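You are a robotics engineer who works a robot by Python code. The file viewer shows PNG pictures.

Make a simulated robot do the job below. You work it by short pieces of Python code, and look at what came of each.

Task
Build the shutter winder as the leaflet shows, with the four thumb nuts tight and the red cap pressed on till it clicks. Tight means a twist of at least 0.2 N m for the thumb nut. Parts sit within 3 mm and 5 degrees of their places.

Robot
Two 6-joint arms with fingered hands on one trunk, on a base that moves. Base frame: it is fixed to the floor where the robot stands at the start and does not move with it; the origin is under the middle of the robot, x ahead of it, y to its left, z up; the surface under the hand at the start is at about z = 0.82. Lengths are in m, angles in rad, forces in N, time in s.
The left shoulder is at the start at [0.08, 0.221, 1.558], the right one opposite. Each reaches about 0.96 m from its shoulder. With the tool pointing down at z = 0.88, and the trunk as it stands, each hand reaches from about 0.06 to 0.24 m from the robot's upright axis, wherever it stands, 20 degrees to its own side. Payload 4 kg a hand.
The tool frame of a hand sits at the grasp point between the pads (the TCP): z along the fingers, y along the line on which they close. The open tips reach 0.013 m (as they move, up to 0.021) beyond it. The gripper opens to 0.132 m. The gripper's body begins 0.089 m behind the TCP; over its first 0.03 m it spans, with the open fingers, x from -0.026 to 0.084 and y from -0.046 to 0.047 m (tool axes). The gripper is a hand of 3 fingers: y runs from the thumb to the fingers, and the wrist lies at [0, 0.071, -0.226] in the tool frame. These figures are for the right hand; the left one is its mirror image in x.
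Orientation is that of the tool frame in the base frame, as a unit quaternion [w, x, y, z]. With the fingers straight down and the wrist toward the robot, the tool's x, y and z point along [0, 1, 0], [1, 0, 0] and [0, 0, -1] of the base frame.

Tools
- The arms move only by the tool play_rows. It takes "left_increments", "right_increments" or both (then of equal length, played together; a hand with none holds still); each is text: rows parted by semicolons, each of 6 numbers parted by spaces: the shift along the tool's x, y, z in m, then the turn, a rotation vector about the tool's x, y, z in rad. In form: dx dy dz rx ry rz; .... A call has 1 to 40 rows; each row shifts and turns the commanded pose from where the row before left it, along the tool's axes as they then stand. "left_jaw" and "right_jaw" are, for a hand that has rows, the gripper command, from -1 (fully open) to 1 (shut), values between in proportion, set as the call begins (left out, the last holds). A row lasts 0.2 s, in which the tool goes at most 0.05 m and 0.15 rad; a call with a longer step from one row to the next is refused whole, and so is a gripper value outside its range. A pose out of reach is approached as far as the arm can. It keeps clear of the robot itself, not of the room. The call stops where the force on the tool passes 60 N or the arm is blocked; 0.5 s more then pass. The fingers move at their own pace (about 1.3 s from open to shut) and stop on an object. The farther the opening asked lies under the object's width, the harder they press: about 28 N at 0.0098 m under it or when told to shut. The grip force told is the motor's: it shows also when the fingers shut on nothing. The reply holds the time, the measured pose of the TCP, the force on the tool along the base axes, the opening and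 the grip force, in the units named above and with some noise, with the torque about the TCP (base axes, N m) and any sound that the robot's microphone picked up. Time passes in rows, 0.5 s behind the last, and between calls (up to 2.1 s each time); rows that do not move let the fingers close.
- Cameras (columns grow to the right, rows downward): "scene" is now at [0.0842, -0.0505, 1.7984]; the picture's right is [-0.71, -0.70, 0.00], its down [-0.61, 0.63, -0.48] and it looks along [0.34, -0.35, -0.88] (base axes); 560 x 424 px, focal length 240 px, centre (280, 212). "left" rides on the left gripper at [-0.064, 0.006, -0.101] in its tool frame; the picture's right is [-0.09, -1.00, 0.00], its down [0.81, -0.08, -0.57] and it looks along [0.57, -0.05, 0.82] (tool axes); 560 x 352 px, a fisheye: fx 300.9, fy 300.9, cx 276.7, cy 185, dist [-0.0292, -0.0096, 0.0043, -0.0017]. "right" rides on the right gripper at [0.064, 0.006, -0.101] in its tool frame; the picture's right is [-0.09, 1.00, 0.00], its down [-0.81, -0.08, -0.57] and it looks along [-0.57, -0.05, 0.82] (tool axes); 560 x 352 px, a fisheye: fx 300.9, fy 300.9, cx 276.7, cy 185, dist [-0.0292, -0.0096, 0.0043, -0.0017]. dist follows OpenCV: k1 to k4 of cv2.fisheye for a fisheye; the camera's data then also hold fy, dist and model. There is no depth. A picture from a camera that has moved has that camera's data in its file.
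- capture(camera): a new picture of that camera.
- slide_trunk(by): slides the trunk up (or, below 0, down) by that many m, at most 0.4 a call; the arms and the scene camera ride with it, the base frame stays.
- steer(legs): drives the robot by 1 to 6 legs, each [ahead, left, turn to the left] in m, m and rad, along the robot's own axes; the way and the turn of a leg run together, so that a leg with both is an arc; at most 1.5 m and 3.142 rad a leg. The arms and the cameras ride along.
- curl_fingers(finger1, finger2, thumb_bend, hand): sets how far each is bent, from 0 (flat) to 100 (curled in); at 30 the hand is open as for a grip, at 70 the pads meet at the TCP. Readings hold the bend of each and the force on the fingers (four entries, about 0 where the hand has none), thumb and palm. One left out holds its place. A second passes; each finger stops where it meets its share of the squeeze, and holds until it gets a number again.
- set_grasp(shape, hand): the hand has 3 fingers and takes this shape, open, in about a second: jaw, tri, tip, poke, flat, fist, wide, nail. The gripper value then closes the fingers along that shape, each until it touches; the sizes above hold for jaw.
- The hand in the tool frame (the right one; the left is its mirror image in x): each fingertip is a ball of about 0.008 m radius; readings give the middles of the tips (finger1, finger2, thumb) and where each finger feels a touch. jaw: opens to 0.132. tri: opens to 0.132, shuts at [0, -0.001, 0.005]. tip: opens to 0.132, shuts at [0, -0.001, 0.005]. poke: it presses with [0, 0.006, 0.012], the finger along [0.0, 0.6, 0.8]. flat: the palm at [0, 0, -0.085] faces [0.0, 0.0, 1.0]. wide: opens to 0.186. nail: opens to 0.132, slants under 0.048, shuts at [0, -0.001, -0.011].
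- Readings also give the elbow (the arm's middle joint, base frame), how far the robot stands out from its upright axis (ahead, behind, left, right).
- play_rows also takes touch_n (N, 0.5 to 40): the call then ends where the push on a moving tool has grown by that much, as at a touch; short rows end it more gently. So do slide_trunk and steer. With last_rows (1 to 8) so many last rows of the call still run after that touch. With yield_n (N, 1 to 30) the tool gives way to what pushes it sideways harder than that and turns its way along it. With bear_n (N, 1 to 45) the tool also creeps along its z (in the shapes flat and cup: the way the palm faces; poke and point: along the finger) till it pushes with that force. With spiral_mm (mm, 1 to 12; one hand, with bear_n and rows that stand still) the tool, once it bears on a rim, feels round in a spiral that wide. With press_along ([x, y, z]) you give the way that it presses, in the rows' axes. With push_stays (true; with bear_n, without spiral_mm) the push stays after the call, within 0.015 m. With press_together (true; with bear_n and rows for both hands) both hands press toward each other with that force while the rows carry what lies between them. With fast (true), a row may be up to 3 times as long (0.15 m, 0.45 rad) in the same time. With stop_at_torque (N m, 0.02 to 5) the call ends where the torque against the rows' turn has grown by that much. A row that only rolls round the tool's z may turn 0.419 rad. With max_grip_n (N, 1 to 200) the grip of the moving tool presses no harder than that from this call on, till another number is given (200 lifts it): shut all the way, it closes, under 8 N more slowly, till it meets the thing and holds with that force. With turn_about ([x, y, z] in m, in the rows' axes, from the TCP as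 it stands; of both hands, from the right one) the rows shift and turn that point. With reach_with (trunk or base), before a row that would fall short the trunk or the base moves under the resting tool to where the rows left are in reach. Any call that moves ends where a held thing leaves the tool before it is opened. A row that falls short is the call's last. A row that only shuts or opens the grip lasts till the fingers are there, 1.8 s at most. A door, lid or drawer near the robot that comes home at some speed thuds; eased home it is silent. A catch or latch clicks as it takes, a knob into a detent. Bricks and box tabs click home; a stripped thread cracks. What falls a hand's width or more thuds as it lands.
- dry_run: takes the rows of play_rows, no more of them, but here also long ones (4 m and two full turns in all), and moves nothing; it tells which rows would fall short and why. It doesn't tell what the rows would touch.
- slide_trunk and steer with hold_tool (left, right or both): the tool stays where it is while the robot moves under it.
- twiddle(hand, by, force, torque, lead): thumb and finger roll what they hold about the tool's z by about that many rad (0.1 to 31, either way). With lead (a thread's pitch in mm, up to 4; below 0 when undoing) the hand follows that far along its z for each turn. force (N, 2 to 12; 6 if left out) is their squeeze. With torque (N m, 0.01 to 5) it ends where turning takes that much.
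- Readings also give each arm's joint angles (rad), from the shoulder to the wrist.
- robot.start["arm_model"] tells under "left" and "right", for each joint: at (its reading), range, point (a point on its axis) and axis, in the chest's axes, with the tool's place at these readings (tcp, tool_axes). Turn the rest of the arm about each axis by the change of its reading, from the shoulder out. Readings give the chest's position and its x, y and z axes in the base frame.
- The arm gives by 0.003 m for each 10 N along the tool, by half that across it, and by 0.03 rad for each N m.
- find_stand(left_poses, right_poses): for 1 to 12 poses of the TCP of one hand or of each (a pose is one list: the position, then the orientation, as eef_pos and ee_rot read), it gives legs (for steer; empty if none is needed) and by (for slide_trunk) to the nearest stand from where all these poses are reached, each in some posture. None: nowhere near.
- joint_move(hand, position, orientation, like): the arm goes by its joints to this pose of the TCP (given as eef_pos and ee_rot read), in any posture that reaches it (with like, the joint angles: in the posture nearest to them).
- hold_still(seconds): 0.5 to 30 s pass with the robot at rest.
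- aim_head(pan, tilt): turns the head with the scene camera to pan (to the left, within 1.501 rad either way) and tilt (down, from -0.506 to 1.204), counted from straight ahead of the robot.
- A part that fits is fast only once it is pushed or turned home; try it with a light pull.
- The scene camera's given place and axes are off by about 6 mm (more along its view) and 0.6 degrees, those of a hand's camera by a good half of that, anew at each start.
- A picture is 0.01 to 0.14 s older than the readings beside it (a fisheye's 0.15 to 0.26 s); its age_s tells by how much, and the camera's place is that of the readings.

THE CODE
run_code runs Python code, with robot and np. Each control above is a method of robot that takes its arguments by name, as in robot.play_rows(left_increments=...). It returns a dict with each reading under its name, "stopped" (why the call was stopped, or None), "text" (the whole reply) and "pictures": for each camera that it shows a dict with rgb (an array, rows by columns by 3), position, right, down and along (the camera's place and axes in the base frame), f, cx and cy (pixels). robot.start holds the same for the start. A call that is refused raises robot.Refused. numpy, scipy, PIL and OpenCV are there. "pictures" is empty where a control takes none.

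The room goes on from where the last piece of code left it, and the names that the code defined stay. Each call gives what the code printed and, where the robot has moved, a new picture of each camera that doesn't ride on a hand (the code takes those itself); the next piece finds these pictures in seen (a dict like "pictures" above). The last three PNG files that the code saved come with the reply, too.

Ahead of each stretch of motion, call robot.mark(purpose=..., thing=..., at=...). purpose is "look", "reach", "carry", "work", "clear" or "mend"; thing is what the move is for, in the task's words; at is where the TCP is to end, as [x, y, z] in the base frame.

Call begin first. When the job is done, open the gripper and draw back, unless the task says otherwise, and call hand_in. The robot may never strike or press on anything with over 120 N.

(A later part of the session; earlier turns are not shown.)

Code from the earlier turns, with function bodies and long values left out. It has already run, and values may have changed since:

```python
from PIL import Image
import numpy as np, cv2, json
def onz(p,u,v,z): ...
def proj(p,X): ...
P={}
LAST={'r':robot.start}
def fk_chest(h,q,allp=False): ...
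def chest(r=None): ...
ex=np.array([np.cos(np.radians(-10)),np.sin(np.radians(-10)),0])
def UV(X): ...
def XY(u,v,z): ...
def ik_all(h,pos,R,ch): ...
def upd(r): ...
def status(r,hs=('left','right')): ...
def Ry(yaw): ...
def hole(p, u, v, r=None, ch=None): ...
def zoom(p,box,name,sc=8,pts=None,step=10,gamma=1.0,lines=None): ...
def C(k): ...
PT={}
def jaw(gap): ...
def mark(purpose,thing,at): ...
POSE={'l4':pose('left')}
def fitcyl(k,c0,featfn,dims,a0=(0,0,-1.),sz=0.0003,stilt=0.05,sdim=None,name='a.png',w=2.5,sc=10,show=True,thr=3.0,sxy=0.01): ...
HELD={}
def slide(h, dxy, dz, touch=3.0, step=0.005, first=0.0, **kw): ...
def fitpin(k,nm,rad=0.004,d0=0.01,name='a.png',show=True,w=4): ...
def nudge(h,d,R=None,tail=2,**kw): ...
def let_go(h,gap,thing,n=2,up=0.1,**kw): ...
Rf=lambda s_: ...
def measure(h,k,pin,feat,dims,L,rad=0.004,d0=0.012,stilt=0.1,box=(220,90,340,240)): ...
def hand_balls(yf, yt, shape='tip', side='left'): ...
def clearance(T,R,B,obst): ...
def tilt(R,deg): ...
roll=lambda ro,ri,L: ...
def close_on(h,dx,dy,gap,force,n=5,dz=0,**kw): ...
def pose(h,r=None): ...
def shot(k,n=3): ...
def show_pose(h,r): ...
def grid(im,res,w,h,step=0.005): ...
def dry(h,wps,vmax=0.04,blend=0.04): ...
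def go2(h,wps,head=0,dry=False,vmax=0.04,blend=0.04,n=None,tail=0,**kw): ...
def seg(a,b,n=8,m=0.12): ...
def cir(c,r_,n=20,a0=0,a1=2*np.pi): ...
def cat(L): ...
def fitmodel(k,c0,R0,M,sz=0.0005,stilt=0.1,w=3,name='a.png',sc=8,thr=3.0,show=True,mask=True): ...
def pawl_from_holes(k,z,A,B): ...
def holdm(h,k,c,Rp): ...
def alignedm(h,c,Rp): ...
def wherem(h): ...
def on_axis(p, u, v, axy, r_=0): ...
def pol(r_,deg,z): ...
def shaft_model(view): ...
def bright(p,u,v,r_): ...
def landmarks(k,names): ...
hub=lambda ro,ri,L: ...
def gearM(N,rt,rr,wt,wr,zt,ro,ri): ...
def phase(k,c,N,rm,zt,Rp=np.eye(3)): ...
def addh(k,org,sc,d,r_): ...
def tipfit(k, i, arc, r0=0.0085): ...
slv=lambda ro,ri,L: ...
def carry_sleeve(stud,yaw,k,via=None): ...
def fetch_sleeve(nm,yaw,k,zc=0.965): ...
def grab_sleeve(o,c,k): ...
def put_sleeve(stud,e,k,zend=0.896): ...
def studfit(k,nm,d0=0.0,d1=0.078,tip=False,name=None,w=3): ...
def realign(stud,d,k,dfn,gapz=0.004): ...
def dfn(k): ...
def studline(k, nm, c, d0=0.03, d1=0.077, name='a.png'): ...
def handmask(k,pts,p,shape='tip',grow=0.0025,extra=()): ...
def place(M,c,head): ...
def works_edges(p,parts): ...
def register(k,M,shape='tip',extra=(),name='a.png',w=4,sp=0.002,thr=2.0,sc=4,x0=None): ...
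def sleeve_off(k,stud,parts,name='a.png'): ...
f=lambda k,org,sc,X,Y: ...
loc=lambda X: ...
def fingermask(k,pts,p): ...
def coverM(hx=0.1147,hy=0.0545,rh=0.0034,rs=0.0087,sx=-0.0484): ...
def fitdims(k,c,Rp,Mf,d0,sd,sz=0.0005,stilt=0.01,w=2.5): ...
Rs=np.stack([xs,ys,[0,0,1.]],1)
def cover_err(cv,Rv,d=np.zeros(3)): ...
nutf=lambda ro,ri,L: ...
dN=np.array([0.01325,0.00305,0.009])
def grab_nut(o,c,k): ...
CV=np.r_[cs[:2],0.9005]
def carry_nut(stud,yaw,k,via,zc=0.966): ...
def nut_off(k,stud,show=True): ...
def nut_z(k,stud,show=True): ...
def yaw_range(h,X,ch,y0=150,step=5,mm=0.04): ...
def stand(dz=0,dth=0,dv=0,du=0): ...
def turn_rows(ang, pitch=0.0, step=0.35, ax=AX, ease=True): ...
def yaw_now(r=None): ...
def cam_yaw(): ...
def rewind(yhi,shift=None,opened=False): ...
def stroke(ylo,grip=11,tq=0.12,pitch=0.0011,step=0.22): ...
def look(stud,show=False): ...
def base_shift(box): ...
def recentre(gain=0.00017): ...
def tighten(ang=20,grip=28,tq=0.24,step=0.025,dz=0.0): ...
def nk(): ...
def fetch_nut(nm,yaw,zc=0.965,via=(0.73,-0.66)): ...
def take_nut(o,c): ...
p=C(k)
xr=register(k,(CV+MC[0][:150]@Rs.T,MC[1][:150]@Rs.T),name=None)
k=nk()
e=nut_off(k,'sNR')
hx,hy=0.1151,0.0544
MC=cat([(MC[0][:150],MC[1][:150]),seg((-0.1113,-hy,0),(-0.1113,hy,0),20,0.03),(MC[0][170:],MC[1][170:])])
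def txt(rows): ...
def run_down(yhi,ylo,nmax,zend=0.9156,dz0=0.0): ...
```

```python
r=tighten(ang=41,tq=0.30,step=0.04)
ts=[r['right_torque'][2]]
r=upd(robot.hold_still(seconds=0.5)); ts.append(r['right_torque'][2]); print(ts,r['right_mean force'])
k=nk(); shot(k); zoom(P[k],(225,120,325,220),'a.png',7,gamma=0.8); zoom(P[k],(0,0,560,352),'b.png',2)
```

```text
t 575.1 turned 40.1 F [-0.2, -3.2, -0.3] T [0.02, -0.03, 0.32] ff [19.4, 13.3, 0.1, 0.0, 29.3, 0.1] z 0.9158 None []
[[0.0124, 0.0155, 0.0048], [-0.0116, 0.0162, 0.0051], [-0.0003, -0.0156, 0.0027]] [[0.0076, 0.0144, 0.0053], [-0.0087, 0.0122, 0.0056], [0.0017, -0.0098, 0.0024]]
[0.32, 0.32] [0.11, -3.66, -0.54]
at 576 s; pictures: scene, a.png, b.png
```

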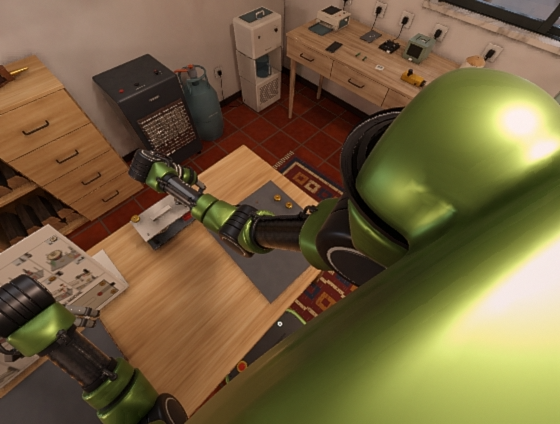

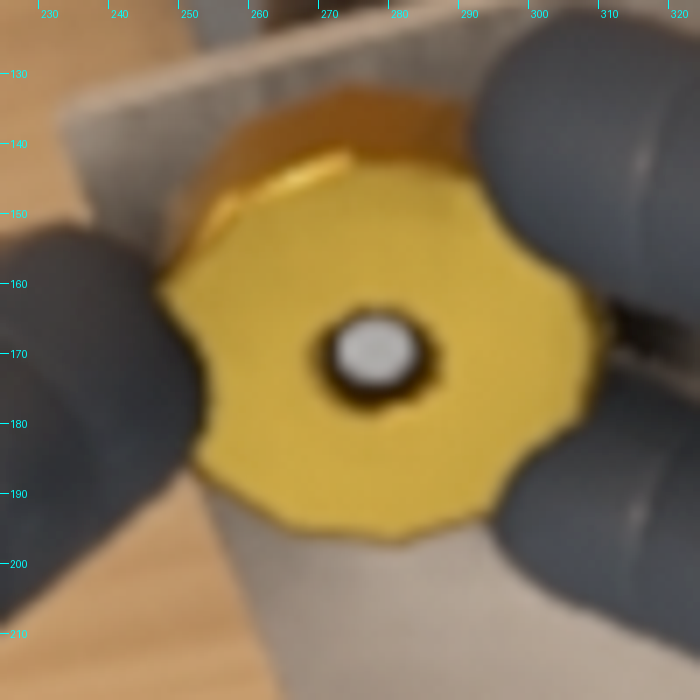

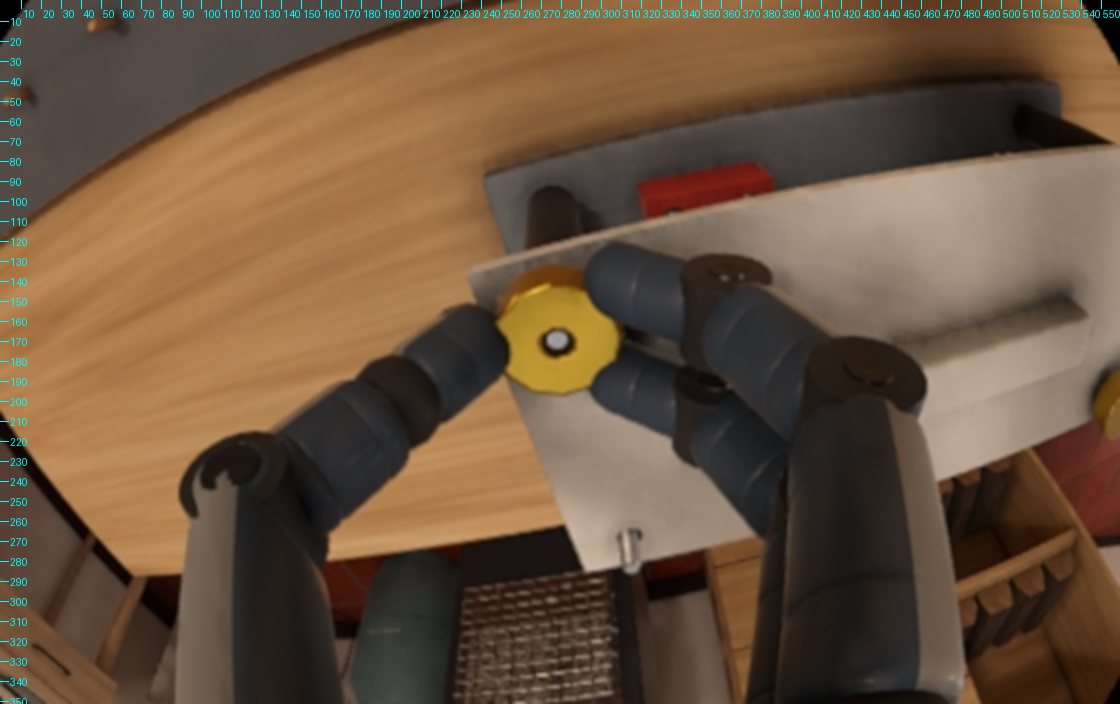

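```python
def fetch_nut(nm,yaw,pre):
    k=nk(); Rk=Ry(yaw); Tk=np.r_[PT[nm][:2],0.8465]-Rk@np.array([0,0.002,0])
    mark('reach','thumb nut',Tk-[0,0,0.003])
    r=go2('right',pre+[(np.r_[Tk[:2],0.885],Rk),(Tk,Rk)],blend=0.02,tail=3,right_jaw=jaw(0.042))
    shot(k); u_,v_=proj(C(k),PT[nm])[0]; u_,v_=hole(P[k],u_,v_,14); c0=onz(C(k),u_,v_,0.841)
    c,a,dd=fitcyl(k,c0,nutf,dN,sz=0.0003,stilt=0.001,w=3,name='b.png',thr=1.0,sc=8)
    T,R=pose('right'); o=R.T@(c-T); print('in tool',np.round(o*1000,1)); zoom(P[k],(0,0,560,352),'a.png',2,gamma=0.7); return c,o
T,R=pose('right'); pre=[(np.r_[T[:2],0.95],Ry(94)),(XY(0.71,-0.73,0.94),Ry(102))]
dry('right',pre+[(np.r_[PT['n2'][:2],0.885],Ry(112))],blend=0.02)
r=let_go('right',0.034,'thumb nut',n=1,up=0.04)
c,o=fetch_nut('n2',112,pre)
```

```text
12 maxerr 0.0000 minmargin 0.10(end 0.63) elbow zmin 1.052 qend [ 0.4   0.03  0.    1.82 -0.47 -1.34 -2.37] 
   every row is in reach
released 576.7 0.0348 [0.0, 0.0, 0.1, 0.0, 0.1, 0.0]
t 580.7 stopped None
right uvz [ 0.6071 -0.8872  0.8456] yaw 111.8 tilt [-0.004  0.005] F [0.0, 0.0, -0.2] T [-0.01, 0.02, -0.01] gap 0.0424 gf 0.1
  err mm [ 0.2 -0.8 -0.9] maxerr 0.0000 minmargin 0.10(end 0.68) elbow zmin 1.053 qend [ 0.41  0.02  0.    1.71 -0.48 -1.24 -2.32]
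fit top [ 0.6083 -0.885   0.841 ] axis [-0. -0.] dims [13.25  3.05  9.  ] n 71 rms 0.22
in tool [-2.   1.6  4.7]
at 581 s; pictures: scene, b.png, a.png
```

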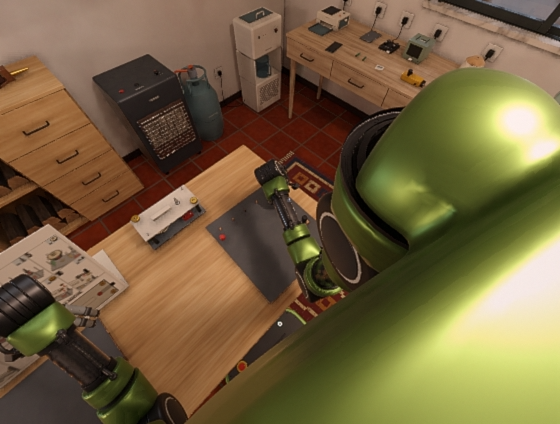

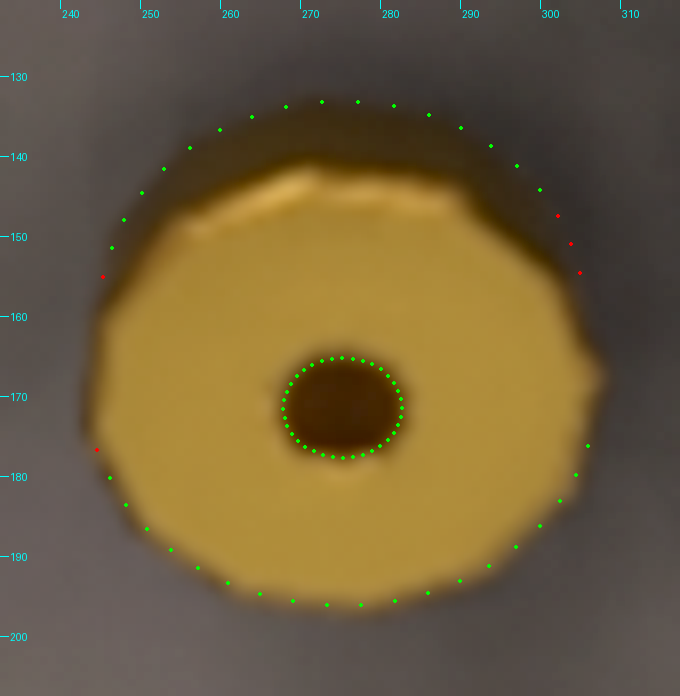

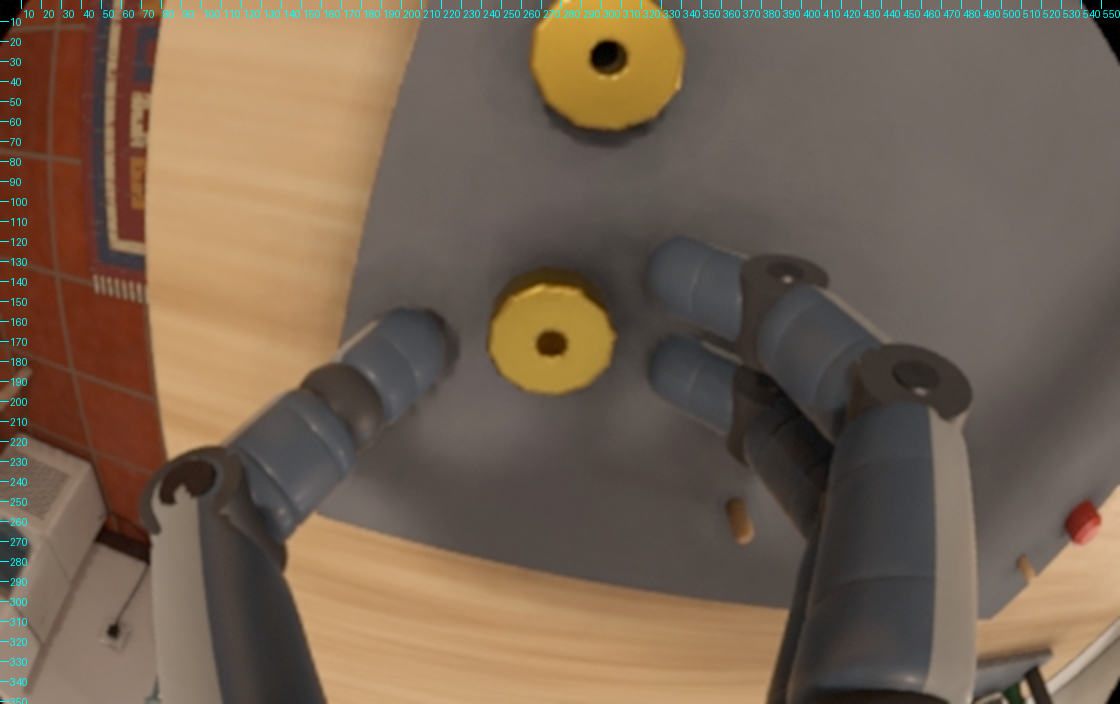

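```python
take_nut(o+[0.0004,0,0],c); FREE=['sNL','sFR']
k=nk(); carry_nut('sNL',185,k,(0.70,-0.62),zc=0.955); e=nut_off(k,'sNL')
```

```text
t 582.0 stopped stopped in row 4 (right hand): the force on the tool changed by as much as was asked; the commanded pose now lies on the row's line, as far along as the tool got
right uvz [ 0.6077 -0.8883  0.8422] yaw 111.8 tilt [-0.004  0.005] F [-0.1, -0.1, 0.8] T [0.01, -0.02, 0.04] gap 0.0431 gf 0.1
t 584.1 stopped None
right uvz [ 0.6075 -0.8881  0.8423] yaw 111.8 tilt [-0.004  0.005] F [-0.1, 0.1, -0.5] T [-0.01, 0.0, 0.03] gap 0.021 gf 11.4
[[0.0119, 0.0155, 0.0055], [-0.0118, 0.0162, 0.0048], [-0.0003, -0.0155, 0.0029]] [[0.0078, 0.0118, 0.0044], [-0.0079, 0.0126, 0.0053], [-0.0012, -0.0109, 0.0029]] [4.5, 3.9, 0.0, 0.1, 8.2, 0.1]
fit top [ 0.6075 -0.8854  0.841 ] axis [ 0.011 -0.019] dims [13.25  3.05  9.  ] n 59 rms 0.16
in hand (array([-0.001 ,  0.0025,  0.0013]), array([-0.0018, -0.025 ,  0.9997]))
(array([-0.0015,  0.0025,  0.0022]), array([ 0.0016, -0.0028,  1.    ]))
t 589.2 stopped None
right uvz [ 0.7903 -0.4374  0.9353] yaw 185.4 tilt [-0.001  0.006] F [-0.1, -0.1, -0.6] T [0.04, -0.01, 0.0] gap 0.0211 gf 11.6
  err mm [-2.2 -0.1  1.5] maxerr 0.0000 minmargin 0.20(end 0.21) elbow zmin 1.052 qend [-0.43  0.48  0.    1.36 -0.22 -1.17 -2.79]
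[[0.0121, 0.0159, 0.0049], [-0.0118, 0.0162, 0.0048], [-0.0003, -0.0155, 0.0029]] [5.3, 4.6, 0.0, 0.1, 9.2, 0.0]
fit top [ 0.788  -0.4359  0.9331] axis [0.005 0.006] dims [13.25  3.05  9.  ] n 49 rms 0.21
r81 camera shift [ 0.2 -1.8  0.4] sd [0.06 0.13 0.1 ] n 46 res 0.09
  stud-bottom [ 1.5  1.6 -8.9] tool [-1.4 -1.6  8.9] top in tool [-1.7  2.1  2.2]
at 589 s; pictures: scene, a.png, b.png, c.png
```

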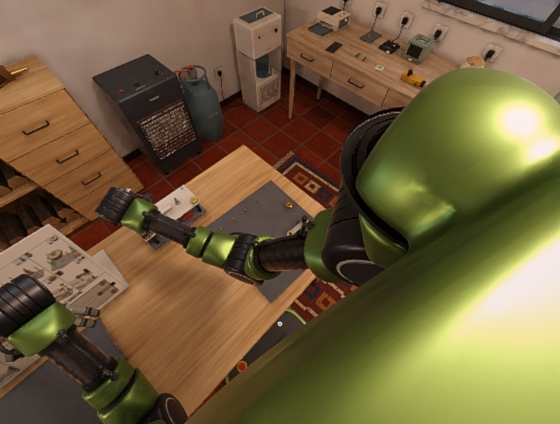

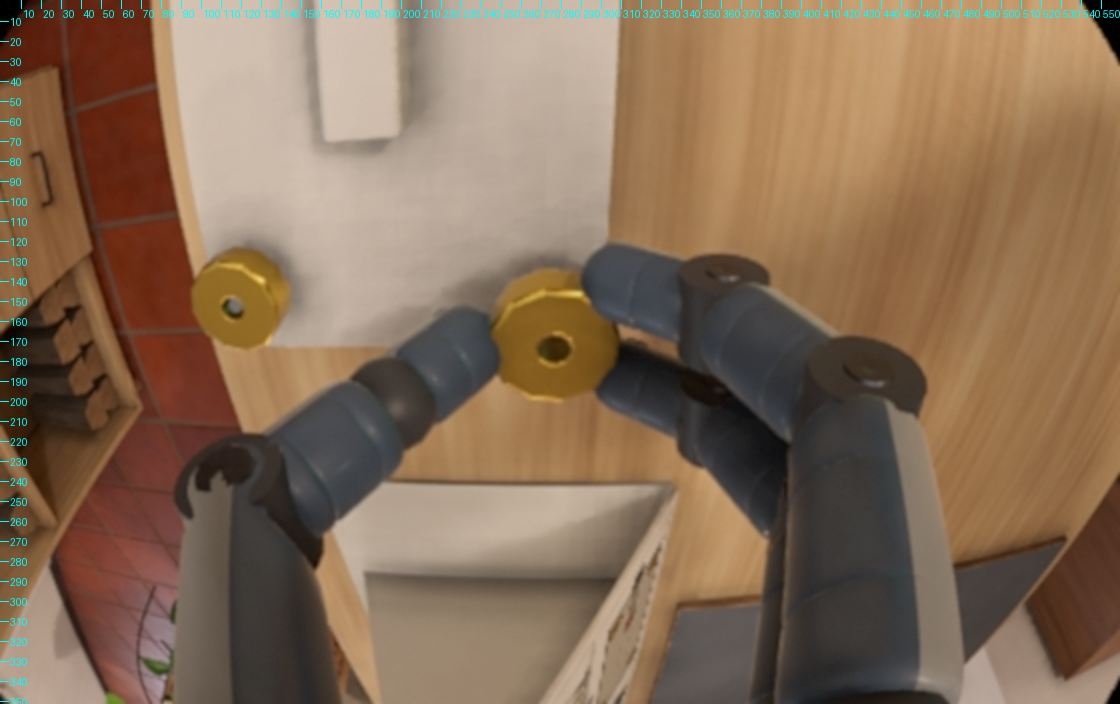

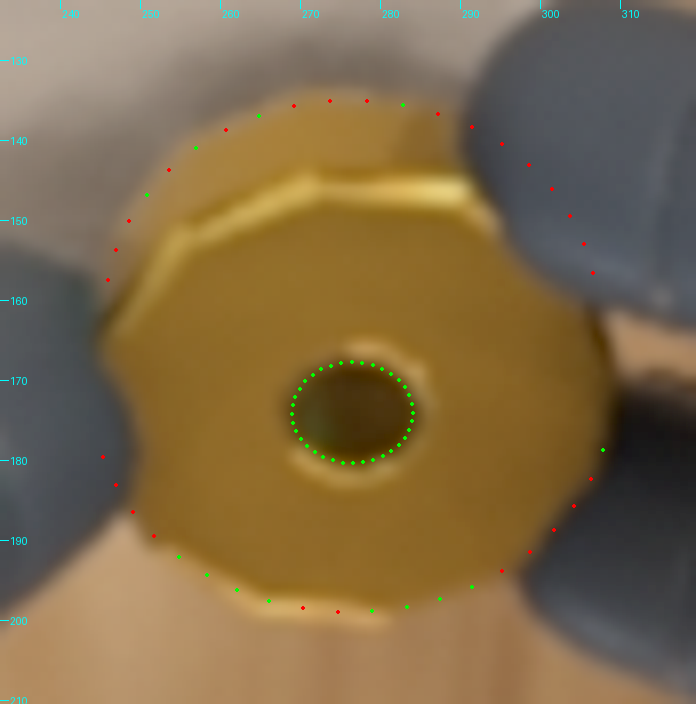

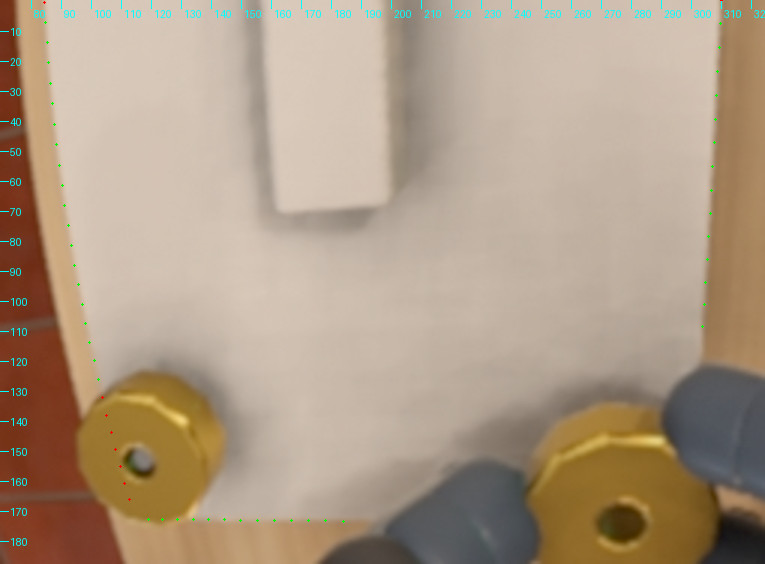

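```python
ch=HELD['right'][0]; HELD['right']=(np.array([-0.0012,0.0021,0.0015]),HELD['right'][1])
e=nut_off(k,'sNL',False)
r=nudge('right',e+[0,0,0.004],tail=3)
k=nk(); shot(k); e=nut_off(k,'sNL',False)
c2,_,_=fitcyl(k,np.r_[PT['sFL_t'][:2],0.9128],nutf,dN,sz=0.00001,stilt=0.0001,w=4,thr=1.5,name='a.png',sc=8)
T,R=POSE[k]; print('by neighbour',np.round(UV(PT['sNL_t']+(c2-PT['sFL_t'])*[1,1,0]-(T+R@HELD['right'][0]))*1000,1))
```

```text
fit top [ 0.7881 -0.4364  0.9338] axis [0.005 0.006] dims [13.25  3.05  9.  ] n 54 rms 0.23
r81 camera shift [ 0.2 -1.8  0.4] sd [0.06 0.13 0.1 ] n 46 res 0.09
  stud-bottom [ 1.5  2.1 -9.6] tool [-1.8 -1.6  9.6] top in tool [-1.2  2.1  1.5]
t 590.1 None asked [ 1.5  2.1 -5.6] moved [ 0.7  1.7 -5.3] F [1.0, -0.2, -0.5]
fit top [ 0.7887 -0.4346  0.9285] axis [0.004 0.003] dims [13.25  3.05  9.  ] n 54 rms 0.19
r82 camera shift [ 1.1 -1.4  0.5] sd [0.06 0.13 0.1 ] n 44 res 0.09
  stud-bottom [-0.  -0.1 -4.4] tool [0.1 0.1 4.4] top in tool [-1.3  2.1  1.5]
fit top [ 0.8702 -0.436   0.9128] axis [ 0. -0.] dims [13.25  3.05  9.  ] n 70 rms 0.26
by neighbour [  1.   -0.  -16.7]
at 590 s; pictures: scene, a.png
```

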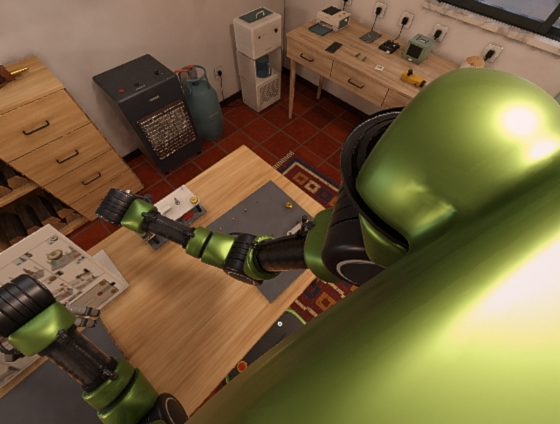

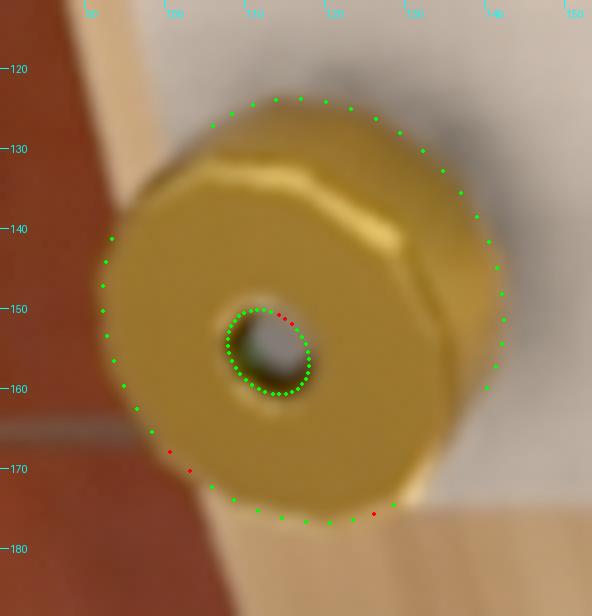

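```python
r=slide('right',ex*0.0003,0.0135,touch=3.5,step=0.002)
k=nk(); shot(k); e=nut_off(k,'sNL')
```

```text
t 592.1 stopped stopped in row 7 (right hand): the force on the tool changed by as much as was asked; the commanded pose now lies on the row's line, as far along as the tool got
right uvz [ 0.7911 -0.4346  0.9262] yaw 185.4 tilt [-0.002  0.004] F [-0.7, -2.3, -1.3] T [-0.04, 0.02, -0.03] gap 0.0211 gf 12.0
moved [ 0.1218  1.0369 -3.8   ]
fit top [ 0.7888 -0.4336  0.9247] axis [0.003 0.004] dims [13.25  3.05  9.  ] n 49 rms 0.3
r83 camera shift [ 0.8 -1.7 -1. ] sd [0.06 0.13 0.1 ] n 45 res 0.09
  stud-bottom [ 0.2 -0.8  0.9] tool [ 0.8 -0.1 -0.9] top in tool [-1.3  2.2  1.5]
at 592 s; pictures: scene, b.png, c.png
```

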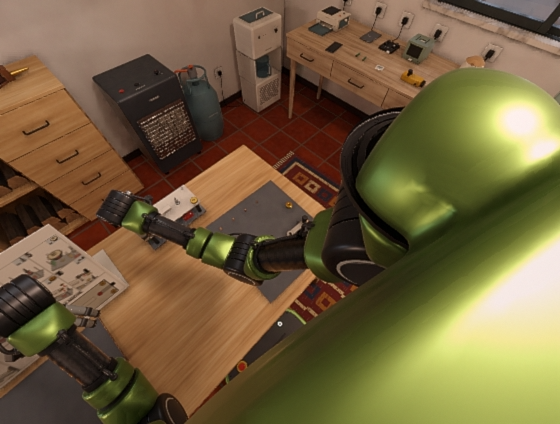

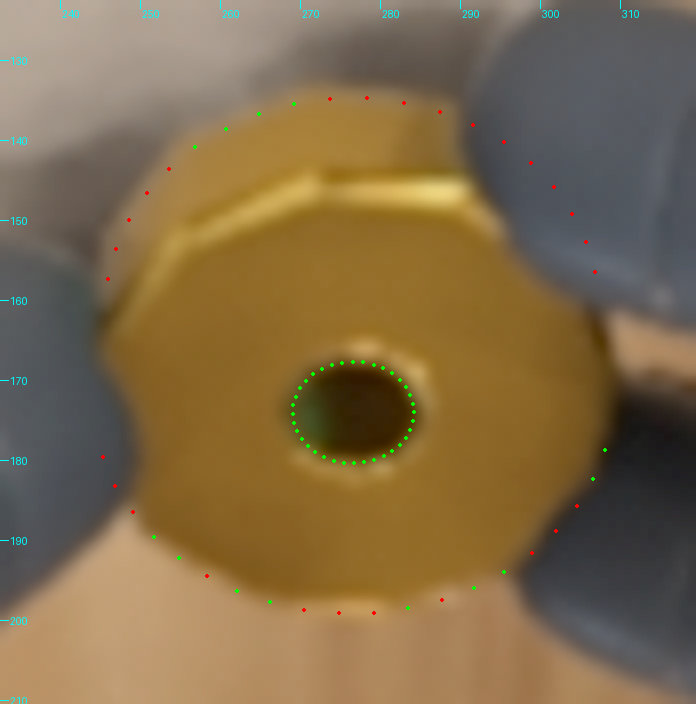

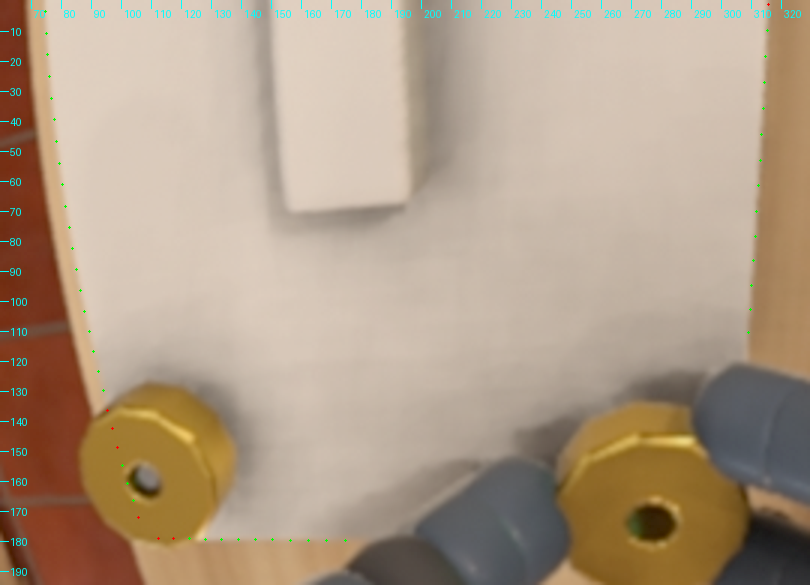

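```python
r=slide('right',XY(0.0001,-0.0009,0)-XY(0,0,0),0.0078,touch=4,step=0.002)
k=nk(); shot(k); e=nut_off(k,'sNL',False)
```

```text
t 593.7 stopped None
right uvz [ 0.7924 -0.4355  0.9168] yaw 185.4 tilt [-0.002  0.004] F [-2.0, -1.9, 0.3] T [-0.02, 0.07, 0.03] gap 0.021 gf 12.2
moved [ 1.2743 -0.8923 -9.4   ]
fit top [ 0.79   -0.4345  0.9153] axis [0.002 0.002] dims [13.25  3.05  9.  ] n 56 rms 0.22
r84 camera shift [-0.6  0.6  0.5] sd [0.06 0.14 0.09] n 39 res 0.1
  stud-bottom [ 0.4 -2.2  8.8] tool [ 2.2 -0.2 -8.8] top in tool [-1.2  2.2  1.5]
at 594 s; pictures: scene
```

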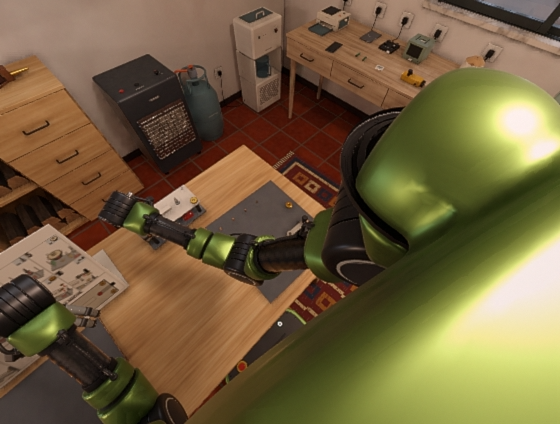

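```python
p=C('r81')
for q in ((339,242),(185,240.5)): print(UV(onz(p,*q,0.823)))
p=C('r63') if 'r63' in P else None
for y in (72,80,90):
    z=ik_all('right',np.r_[PT['sNL_t'][:2],0.916],Ry(y),chest()); pts=fk_chest('right',z[1],True)[2]; c_,Rc_=chest()
    print(y,round(z[0],2),[np.round(UV(c_+Rc_@q),3).tolist() for q in pts[3:]])
print(robot.dry_run(right_increments=txt(turn_rows(np.radians(110),step=0.22)+turn_rows(-np.radians(113),step=0.33)))['text'][:100])
```

```text
[ 0.7224 -0.2807  0.823 ]
[ 0.8829 -0.2807  0.823 ]
72 0.12 [[0.516, -0.516, 1.238], [0.607, -0.471, 1.182], [0.812, -0.369, 1.142], [0.798, -0.412, 1.088]]
80 0.13 [[0.503, -0.519, 1.217], [0.596, -0.472, 1.167], [0.802, -0.366, 1.142], [0.794, -0.411, 1.088]]
90 0.17 [[0.489, -0.523, 1.197], [0.584, -0.473, 1.154], [0.79, -0.365, 1.142], [0.79, -0.41, 1.088]]
every row is in reach
right fingertips at the last pose, as now bent (base frame): [[0.687, -0.577,
at 594 s; pictures: scene
```

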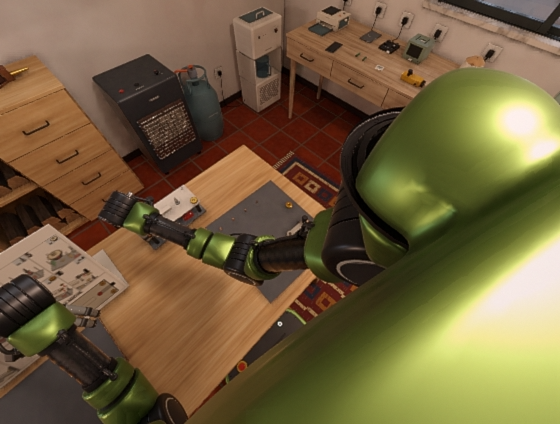

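```python
mark('work','thumb nut',np.r_[PT['sNL_t'][:2],0.9155])
r=stroke(76,pitch=0.002)
if not r['stopped']: r=run_down(188,76,12)
```

```text
t 596.5 yaw 76 F [4.6, 1.1, 1.7] T [0.0, -0.04, 0.02] ff [6.6, 6.8, 0.0, 0.0, 7.6, 0.0] z 0.9173 None 
t 603.4 yaw 76 F [3.5, 0.4, -0.1] T [-0.01, -0.02, 0.0] ff [4.7, 6.6, 0.0, 0.0, 9.1, 0.1] z 0.9176 None 
t 610.2 yaw 76 F [1.9, -3.3, 0.4] T [-0.01, -0.05, 0.03] ff [4.0, 4.4, 0.0, 0.0, 8.8, 0.0] z 0.9147 None 
t 616.8 yaw 76 F [-0.9, -1.3, -0.2] T [-0.03, -0.02, 0.06] ff [6.2, 4.7, 0.0, 0.1, 10.8, 0.0] z 0.9166 None 
t 623.4 yaw 76 F [3.3, -1.9, -0.9] T [0.03, -0.02, 0.04] ff [3.5, 5.0, 0.1, 0.0, 8.0, 0.0] z 0.9165 None 
t 629.9 yaw 76 F [4.9, -1.3, 0.3] T [0.0, -0.03, 0.01] ff [4.7, 7.3, 0.0, 0.0, 8.9, 0.0] z 0.9159 None 
t 637.5 yaw 76 F [0.4, -0.4, -0.2] T [0.03, -0.02, 0.01] ff [1.4, 1.7, 0.1, 0.0, 2.5, 0.0] z 0.9154 None 
t 644.0 yaw 76 F [1.0, -3.3, 0.4] T [0.01, -0.03, 0.03] ff [4.0, 2.9, 0.0, 0.0, 7.3, 0.0] z 0.9169 None 
t 650.2 yaw 76 F [0.9, -2.1, 7.0] T [-0.15, 0.04, 0.01] ff [2.2, 4.6, 0.0, 0.0, 3.8, 0.0] z 0.9147 None 
t 657.2 yaw 76 F [0.9, -2.4, 0.7] T [0.03, -0.02, -0.03] ff [0.3, 1.7, 0.0, 0.0, 2.5, 0.0] z 0.9163 None 
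t 664.1 yaw 76 F [1.5, -0.3, 0.8] T [0.03, 0.0, 0.03] ff [0.2, 2.1, 0.1, 0.0, 0.9, 0.0] z 0.9165 None 
t 670.3 yaw 76 F [-4.5, 4.6, 0.8] T [0.07, 0.08, 0.04] ff [5.4, 2.6, 0.0, 0.1, 1.0, 0.0] z 0.9163 None 
t 676.4 yaw 160 F [0.5, -3.0, 0.4] T [-0.05, -0.02, -0.04] ff [0.5, 4.3, 0.0, 0.0, 7.9, 0.0] z 0.9157 stopped in row 5 (right hand): the torque grew by the amount asked; the commanded pose is now the measured one
at 676 s; pictures: scene, a.png
```

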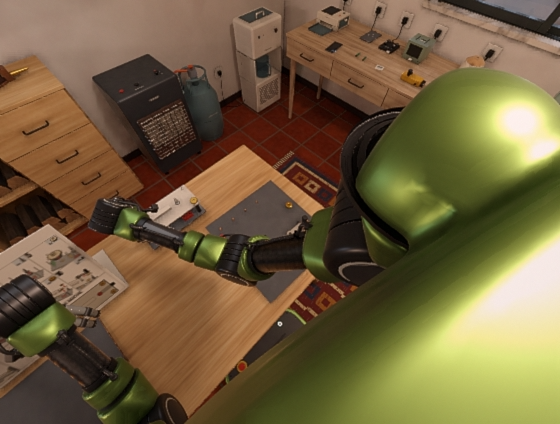

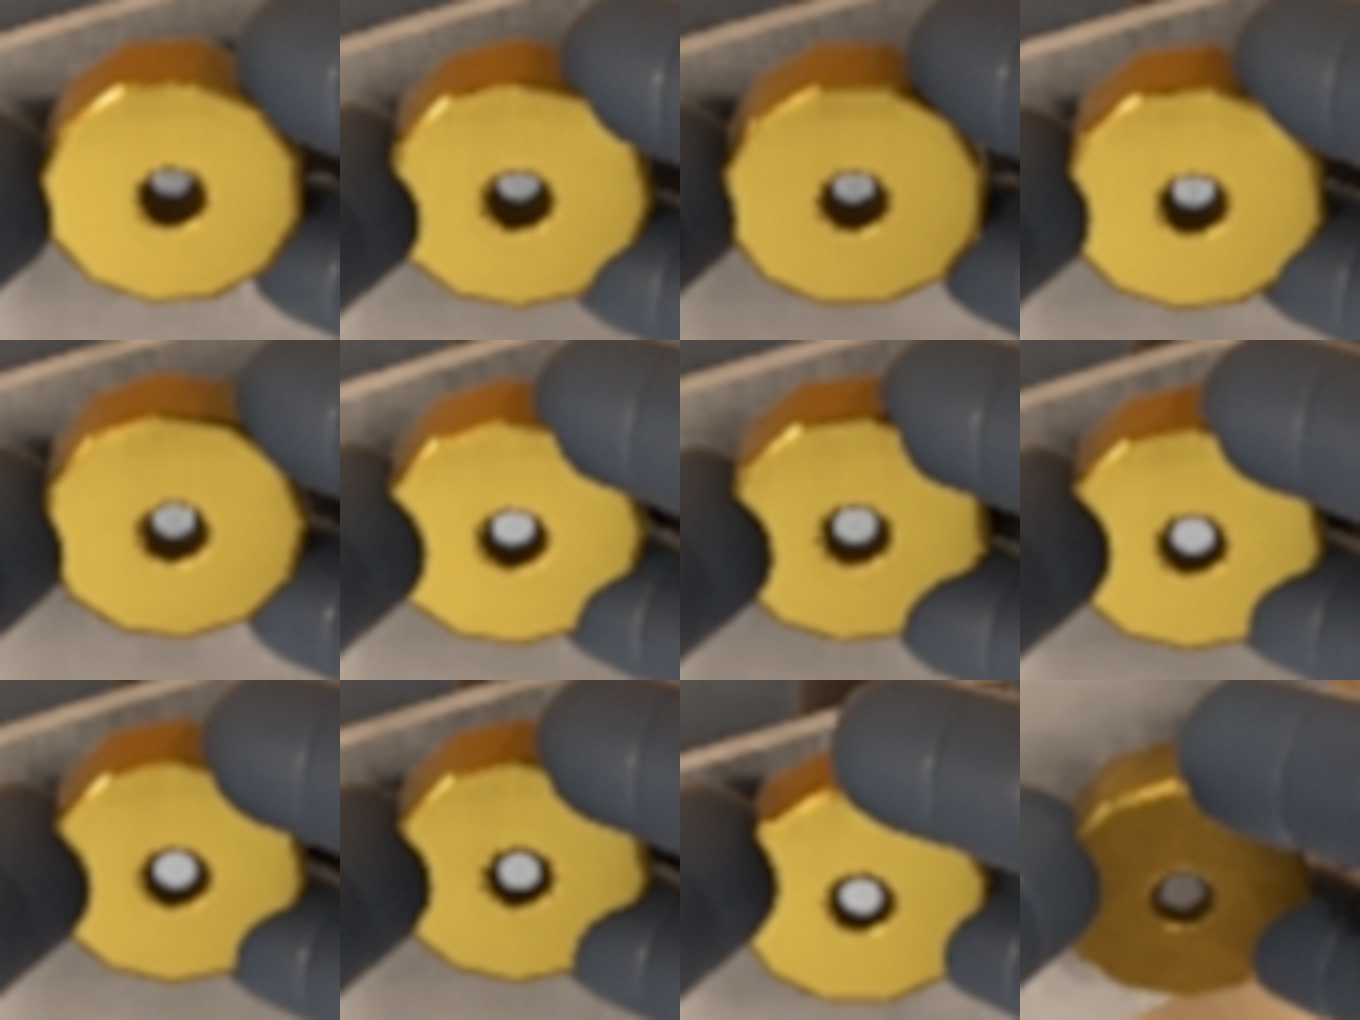

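```python
r=upd(robot.play_rows(right_increments=txt([np.zeros(6)]),right_jaw=jaw(0.032))); status(r,('right',)); print(r['right_fingertips'],r['right_finger forces'])
def seated_nut_in_tool(stud):
    k=nk(); shot(k); T,R=POSE[k]; M=(CV+MC[0]@Rs.T,MC[1]@Rs.T); M=(M[0][:210],M[1][:210])
    x=register(k,M,extra=[(np.r_[PT[stud+'_t'][:2],0.908],0.015)],name='c.png',sc=3)
    c0=np.r_[PT[stud+'_t'][:2],0.9128]-x
    c,a,_=fitcyl(k,c0,nutf,dN,sz=0.0001,stilt=0.001,w=5,thr=1.0,name='b.png',sc=8); o=R.T@(c-T); print('in tool',np.round(o*1000,1),'hand z',T[2]+x[2]); zoom(P[k],(180,90,380,250),'a.png',5,gamma=0.8); return o,T[2]+x[2]
o,hz=seated_nut_in_tool('sNL')
```

```text
t 677.6 stopped None
right uvz [ 0.7904 -0.4368  0.9164] yaw 161.0 tilt [-0.002  0.006] F [0.3, 0.5, -0.4] T [0.0, -0.01, -0.02] gap 0.0316 gf 0.0
[[0.0117, 0.0227, 0.0056], [-0.0119, 0.0248, 0.0047], [0.0004, -0.0256, 0.0045]] [0.0, 0.0, 0.0, 0.0, 0.0, 0.2]
r97 camera shift [ 0.2 -0.1 -2.1] sd [0.06 0.1  0.08] n 58 res 0.11
fit top [ 0.79   -0.4351  0.9149] axis [-0. -0.] dims [13.25  3.05  9.  ] n 71 rms 0.23
in tool [-1.5  0.9  1.6] hand z 0.9143458594762228
at 678 s; pictures: scene, c.png, b.png, a.png
```

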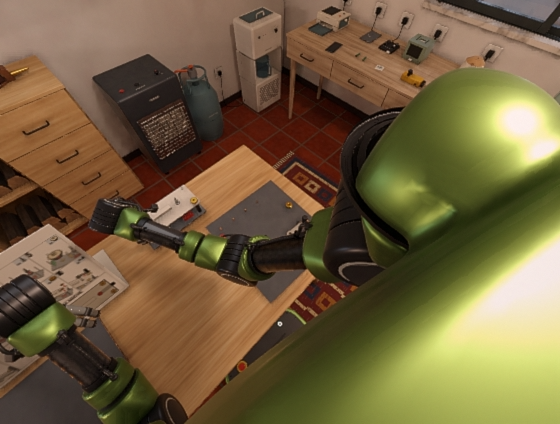

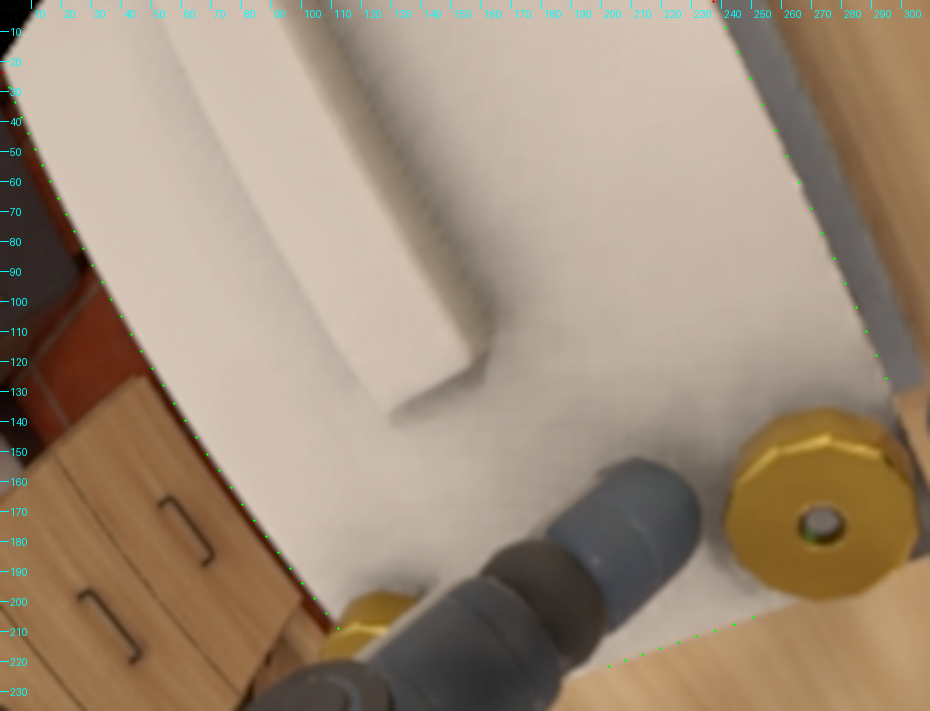

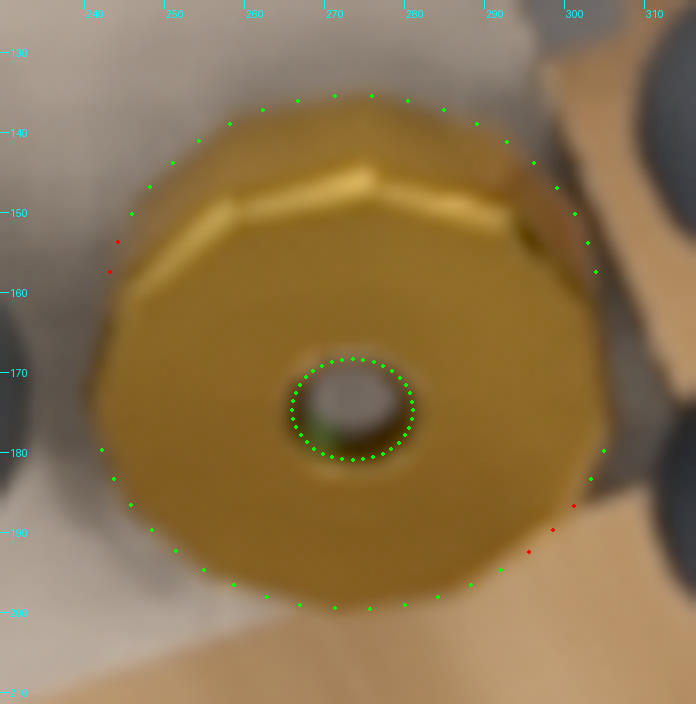

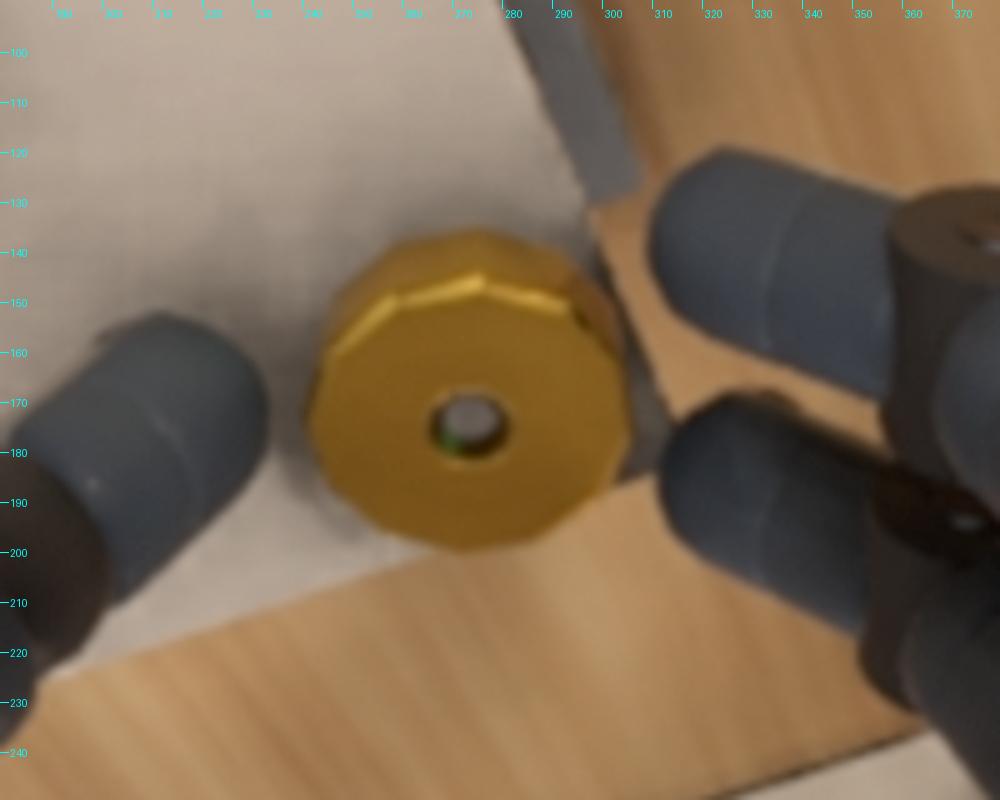

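```python
def tighten(ang=20,grip=28,tq=0.24,step=0.025,shift=(0,0,0)):
    y0=cam_yaw(); rows=[np.r_[shift,0,0,0],np.zeros(6),np.zeros(6)]+turn_rows(np.radians(ang),step=step,ease=False)
    r=upd(robot.play_rows(right_increments=txt(rows),right_jaw=jaw(0.006),max_grip_n=grip,stop_at_torque=tq))
    print('t',r['t'],'turned %.1f'%(y0-cam_yaw()),'F',r['right_ft_force'],'T',r['right_torque'],'ff',r['right_finger forces'],'z',r['right_eef_pos'][2],r['stopped'],[ (k,v) for k,v in r.items() if 'sound' in k or 'heard' in k]); print(r['right_fingertips'],r.get('right_touch')); return r
r=tighten(ang=58,tq=0.32,step=0.04,shift=(-0.0006,-0.0013,0))
ts=[r['right_torque'][2]]
r=upd(robot.hold_still(seconds=0.5)); ts.append(r['right_torque'][2]); print(ts,r['right_mean force'])
k=nk(); shot(k); zoom(P[k],(225,120,325,220),'a.png',7,gamma=0.8)
```

```text
t 682.4 turned 5.3 F [1.3, 0.6, -0.2] T [0.02, 0.05, 0.23] ff [13.7, 12.7, 0.1, 0.0, 24.9, 0.0] z 0.9157 stopped in row 7 (right hand): the torque grew by the amount asked; the commanded pose is now the measured one []
[[0.0124, 0.0118, 0.0043], [-0.0117, 0.0126, 0.0048], [-0.0002, -0.0132, 0.0025]] [[0.0093, 0.0104, 0.0039], [-0.0101, 0.0116, 0.0044], [0.0015, -0.0111, 0.0017]]
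[0.23, 0.25] [1.02, 0.14, 0.0]
at 683 s; pictures: scene, a.png
```

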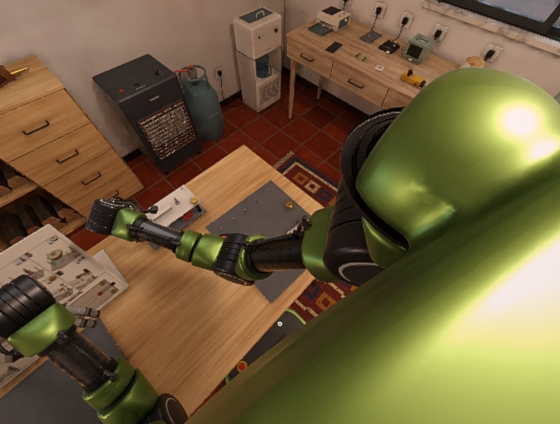

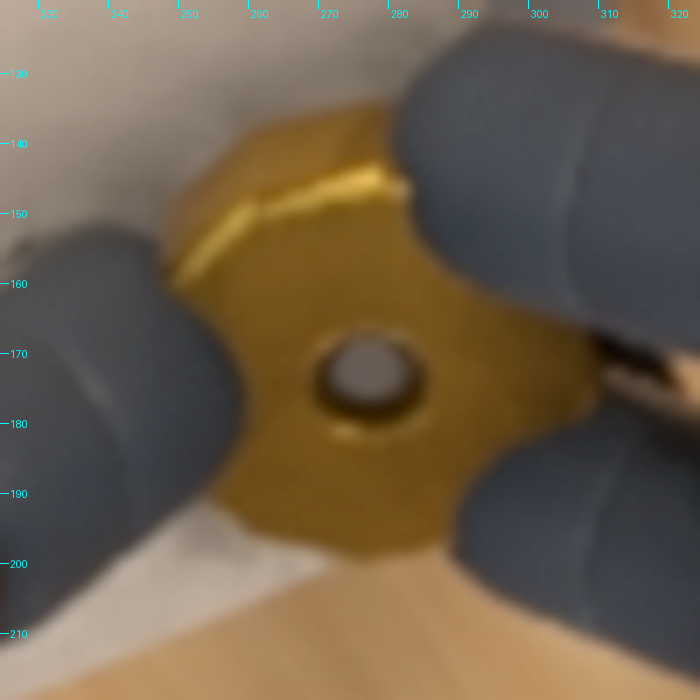

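```python
k0=k; y0=cam_yaw()
r=upd(robot.play_rows(right_increments=txt(turn_rows(np.radians(17),step=0.03,ease=False)),stop_at_torque=0.14)); status(r,('right',)); print('turned',y0-cam_yaw(),r['right_finger forces'],r['right_fingertips'])
ts=[r['right_torque'][2]]
r=upd(robot.hold_still(seconds=0.5)); ts.append(r['right_torque'][2]); print(ts,r['right_mean force'])
k=nk(); shot(k)
W=Image.new('RGB',(1400,700)); W.paste(zoom(P[k0],(225,120,325,220),None,7,step=10,gamma=0.8),(0,0)); W.paste(zoom(P[k],(225,120,325,220),None,7,step=10,gamma=0.8),(700,0)); W.save('a.png')
```

```text
t 686.0 stopped None
right uvz [ 0.7909 -0.4413  0.9159] yaw 138.1 tilt [-0.009  0.011] F [-6.6, -6.2, 2.3] T [0.01, 0.12, 0.03] gap 0.0147 gf 25.4
turned 17.72319045054084 [9.5, 14.0, 0.0, 0.0, 21.9, 0.1] [[0.0115, 0.0032, 0.0004], [-0.0122, 0.0164, 0.0045], [-0.0001, -0.0111, 0.0017]]
[0.03, 0.07] [-4.46, -8.52, 2.56]
at 687 s; pictures: scene, a.png
```

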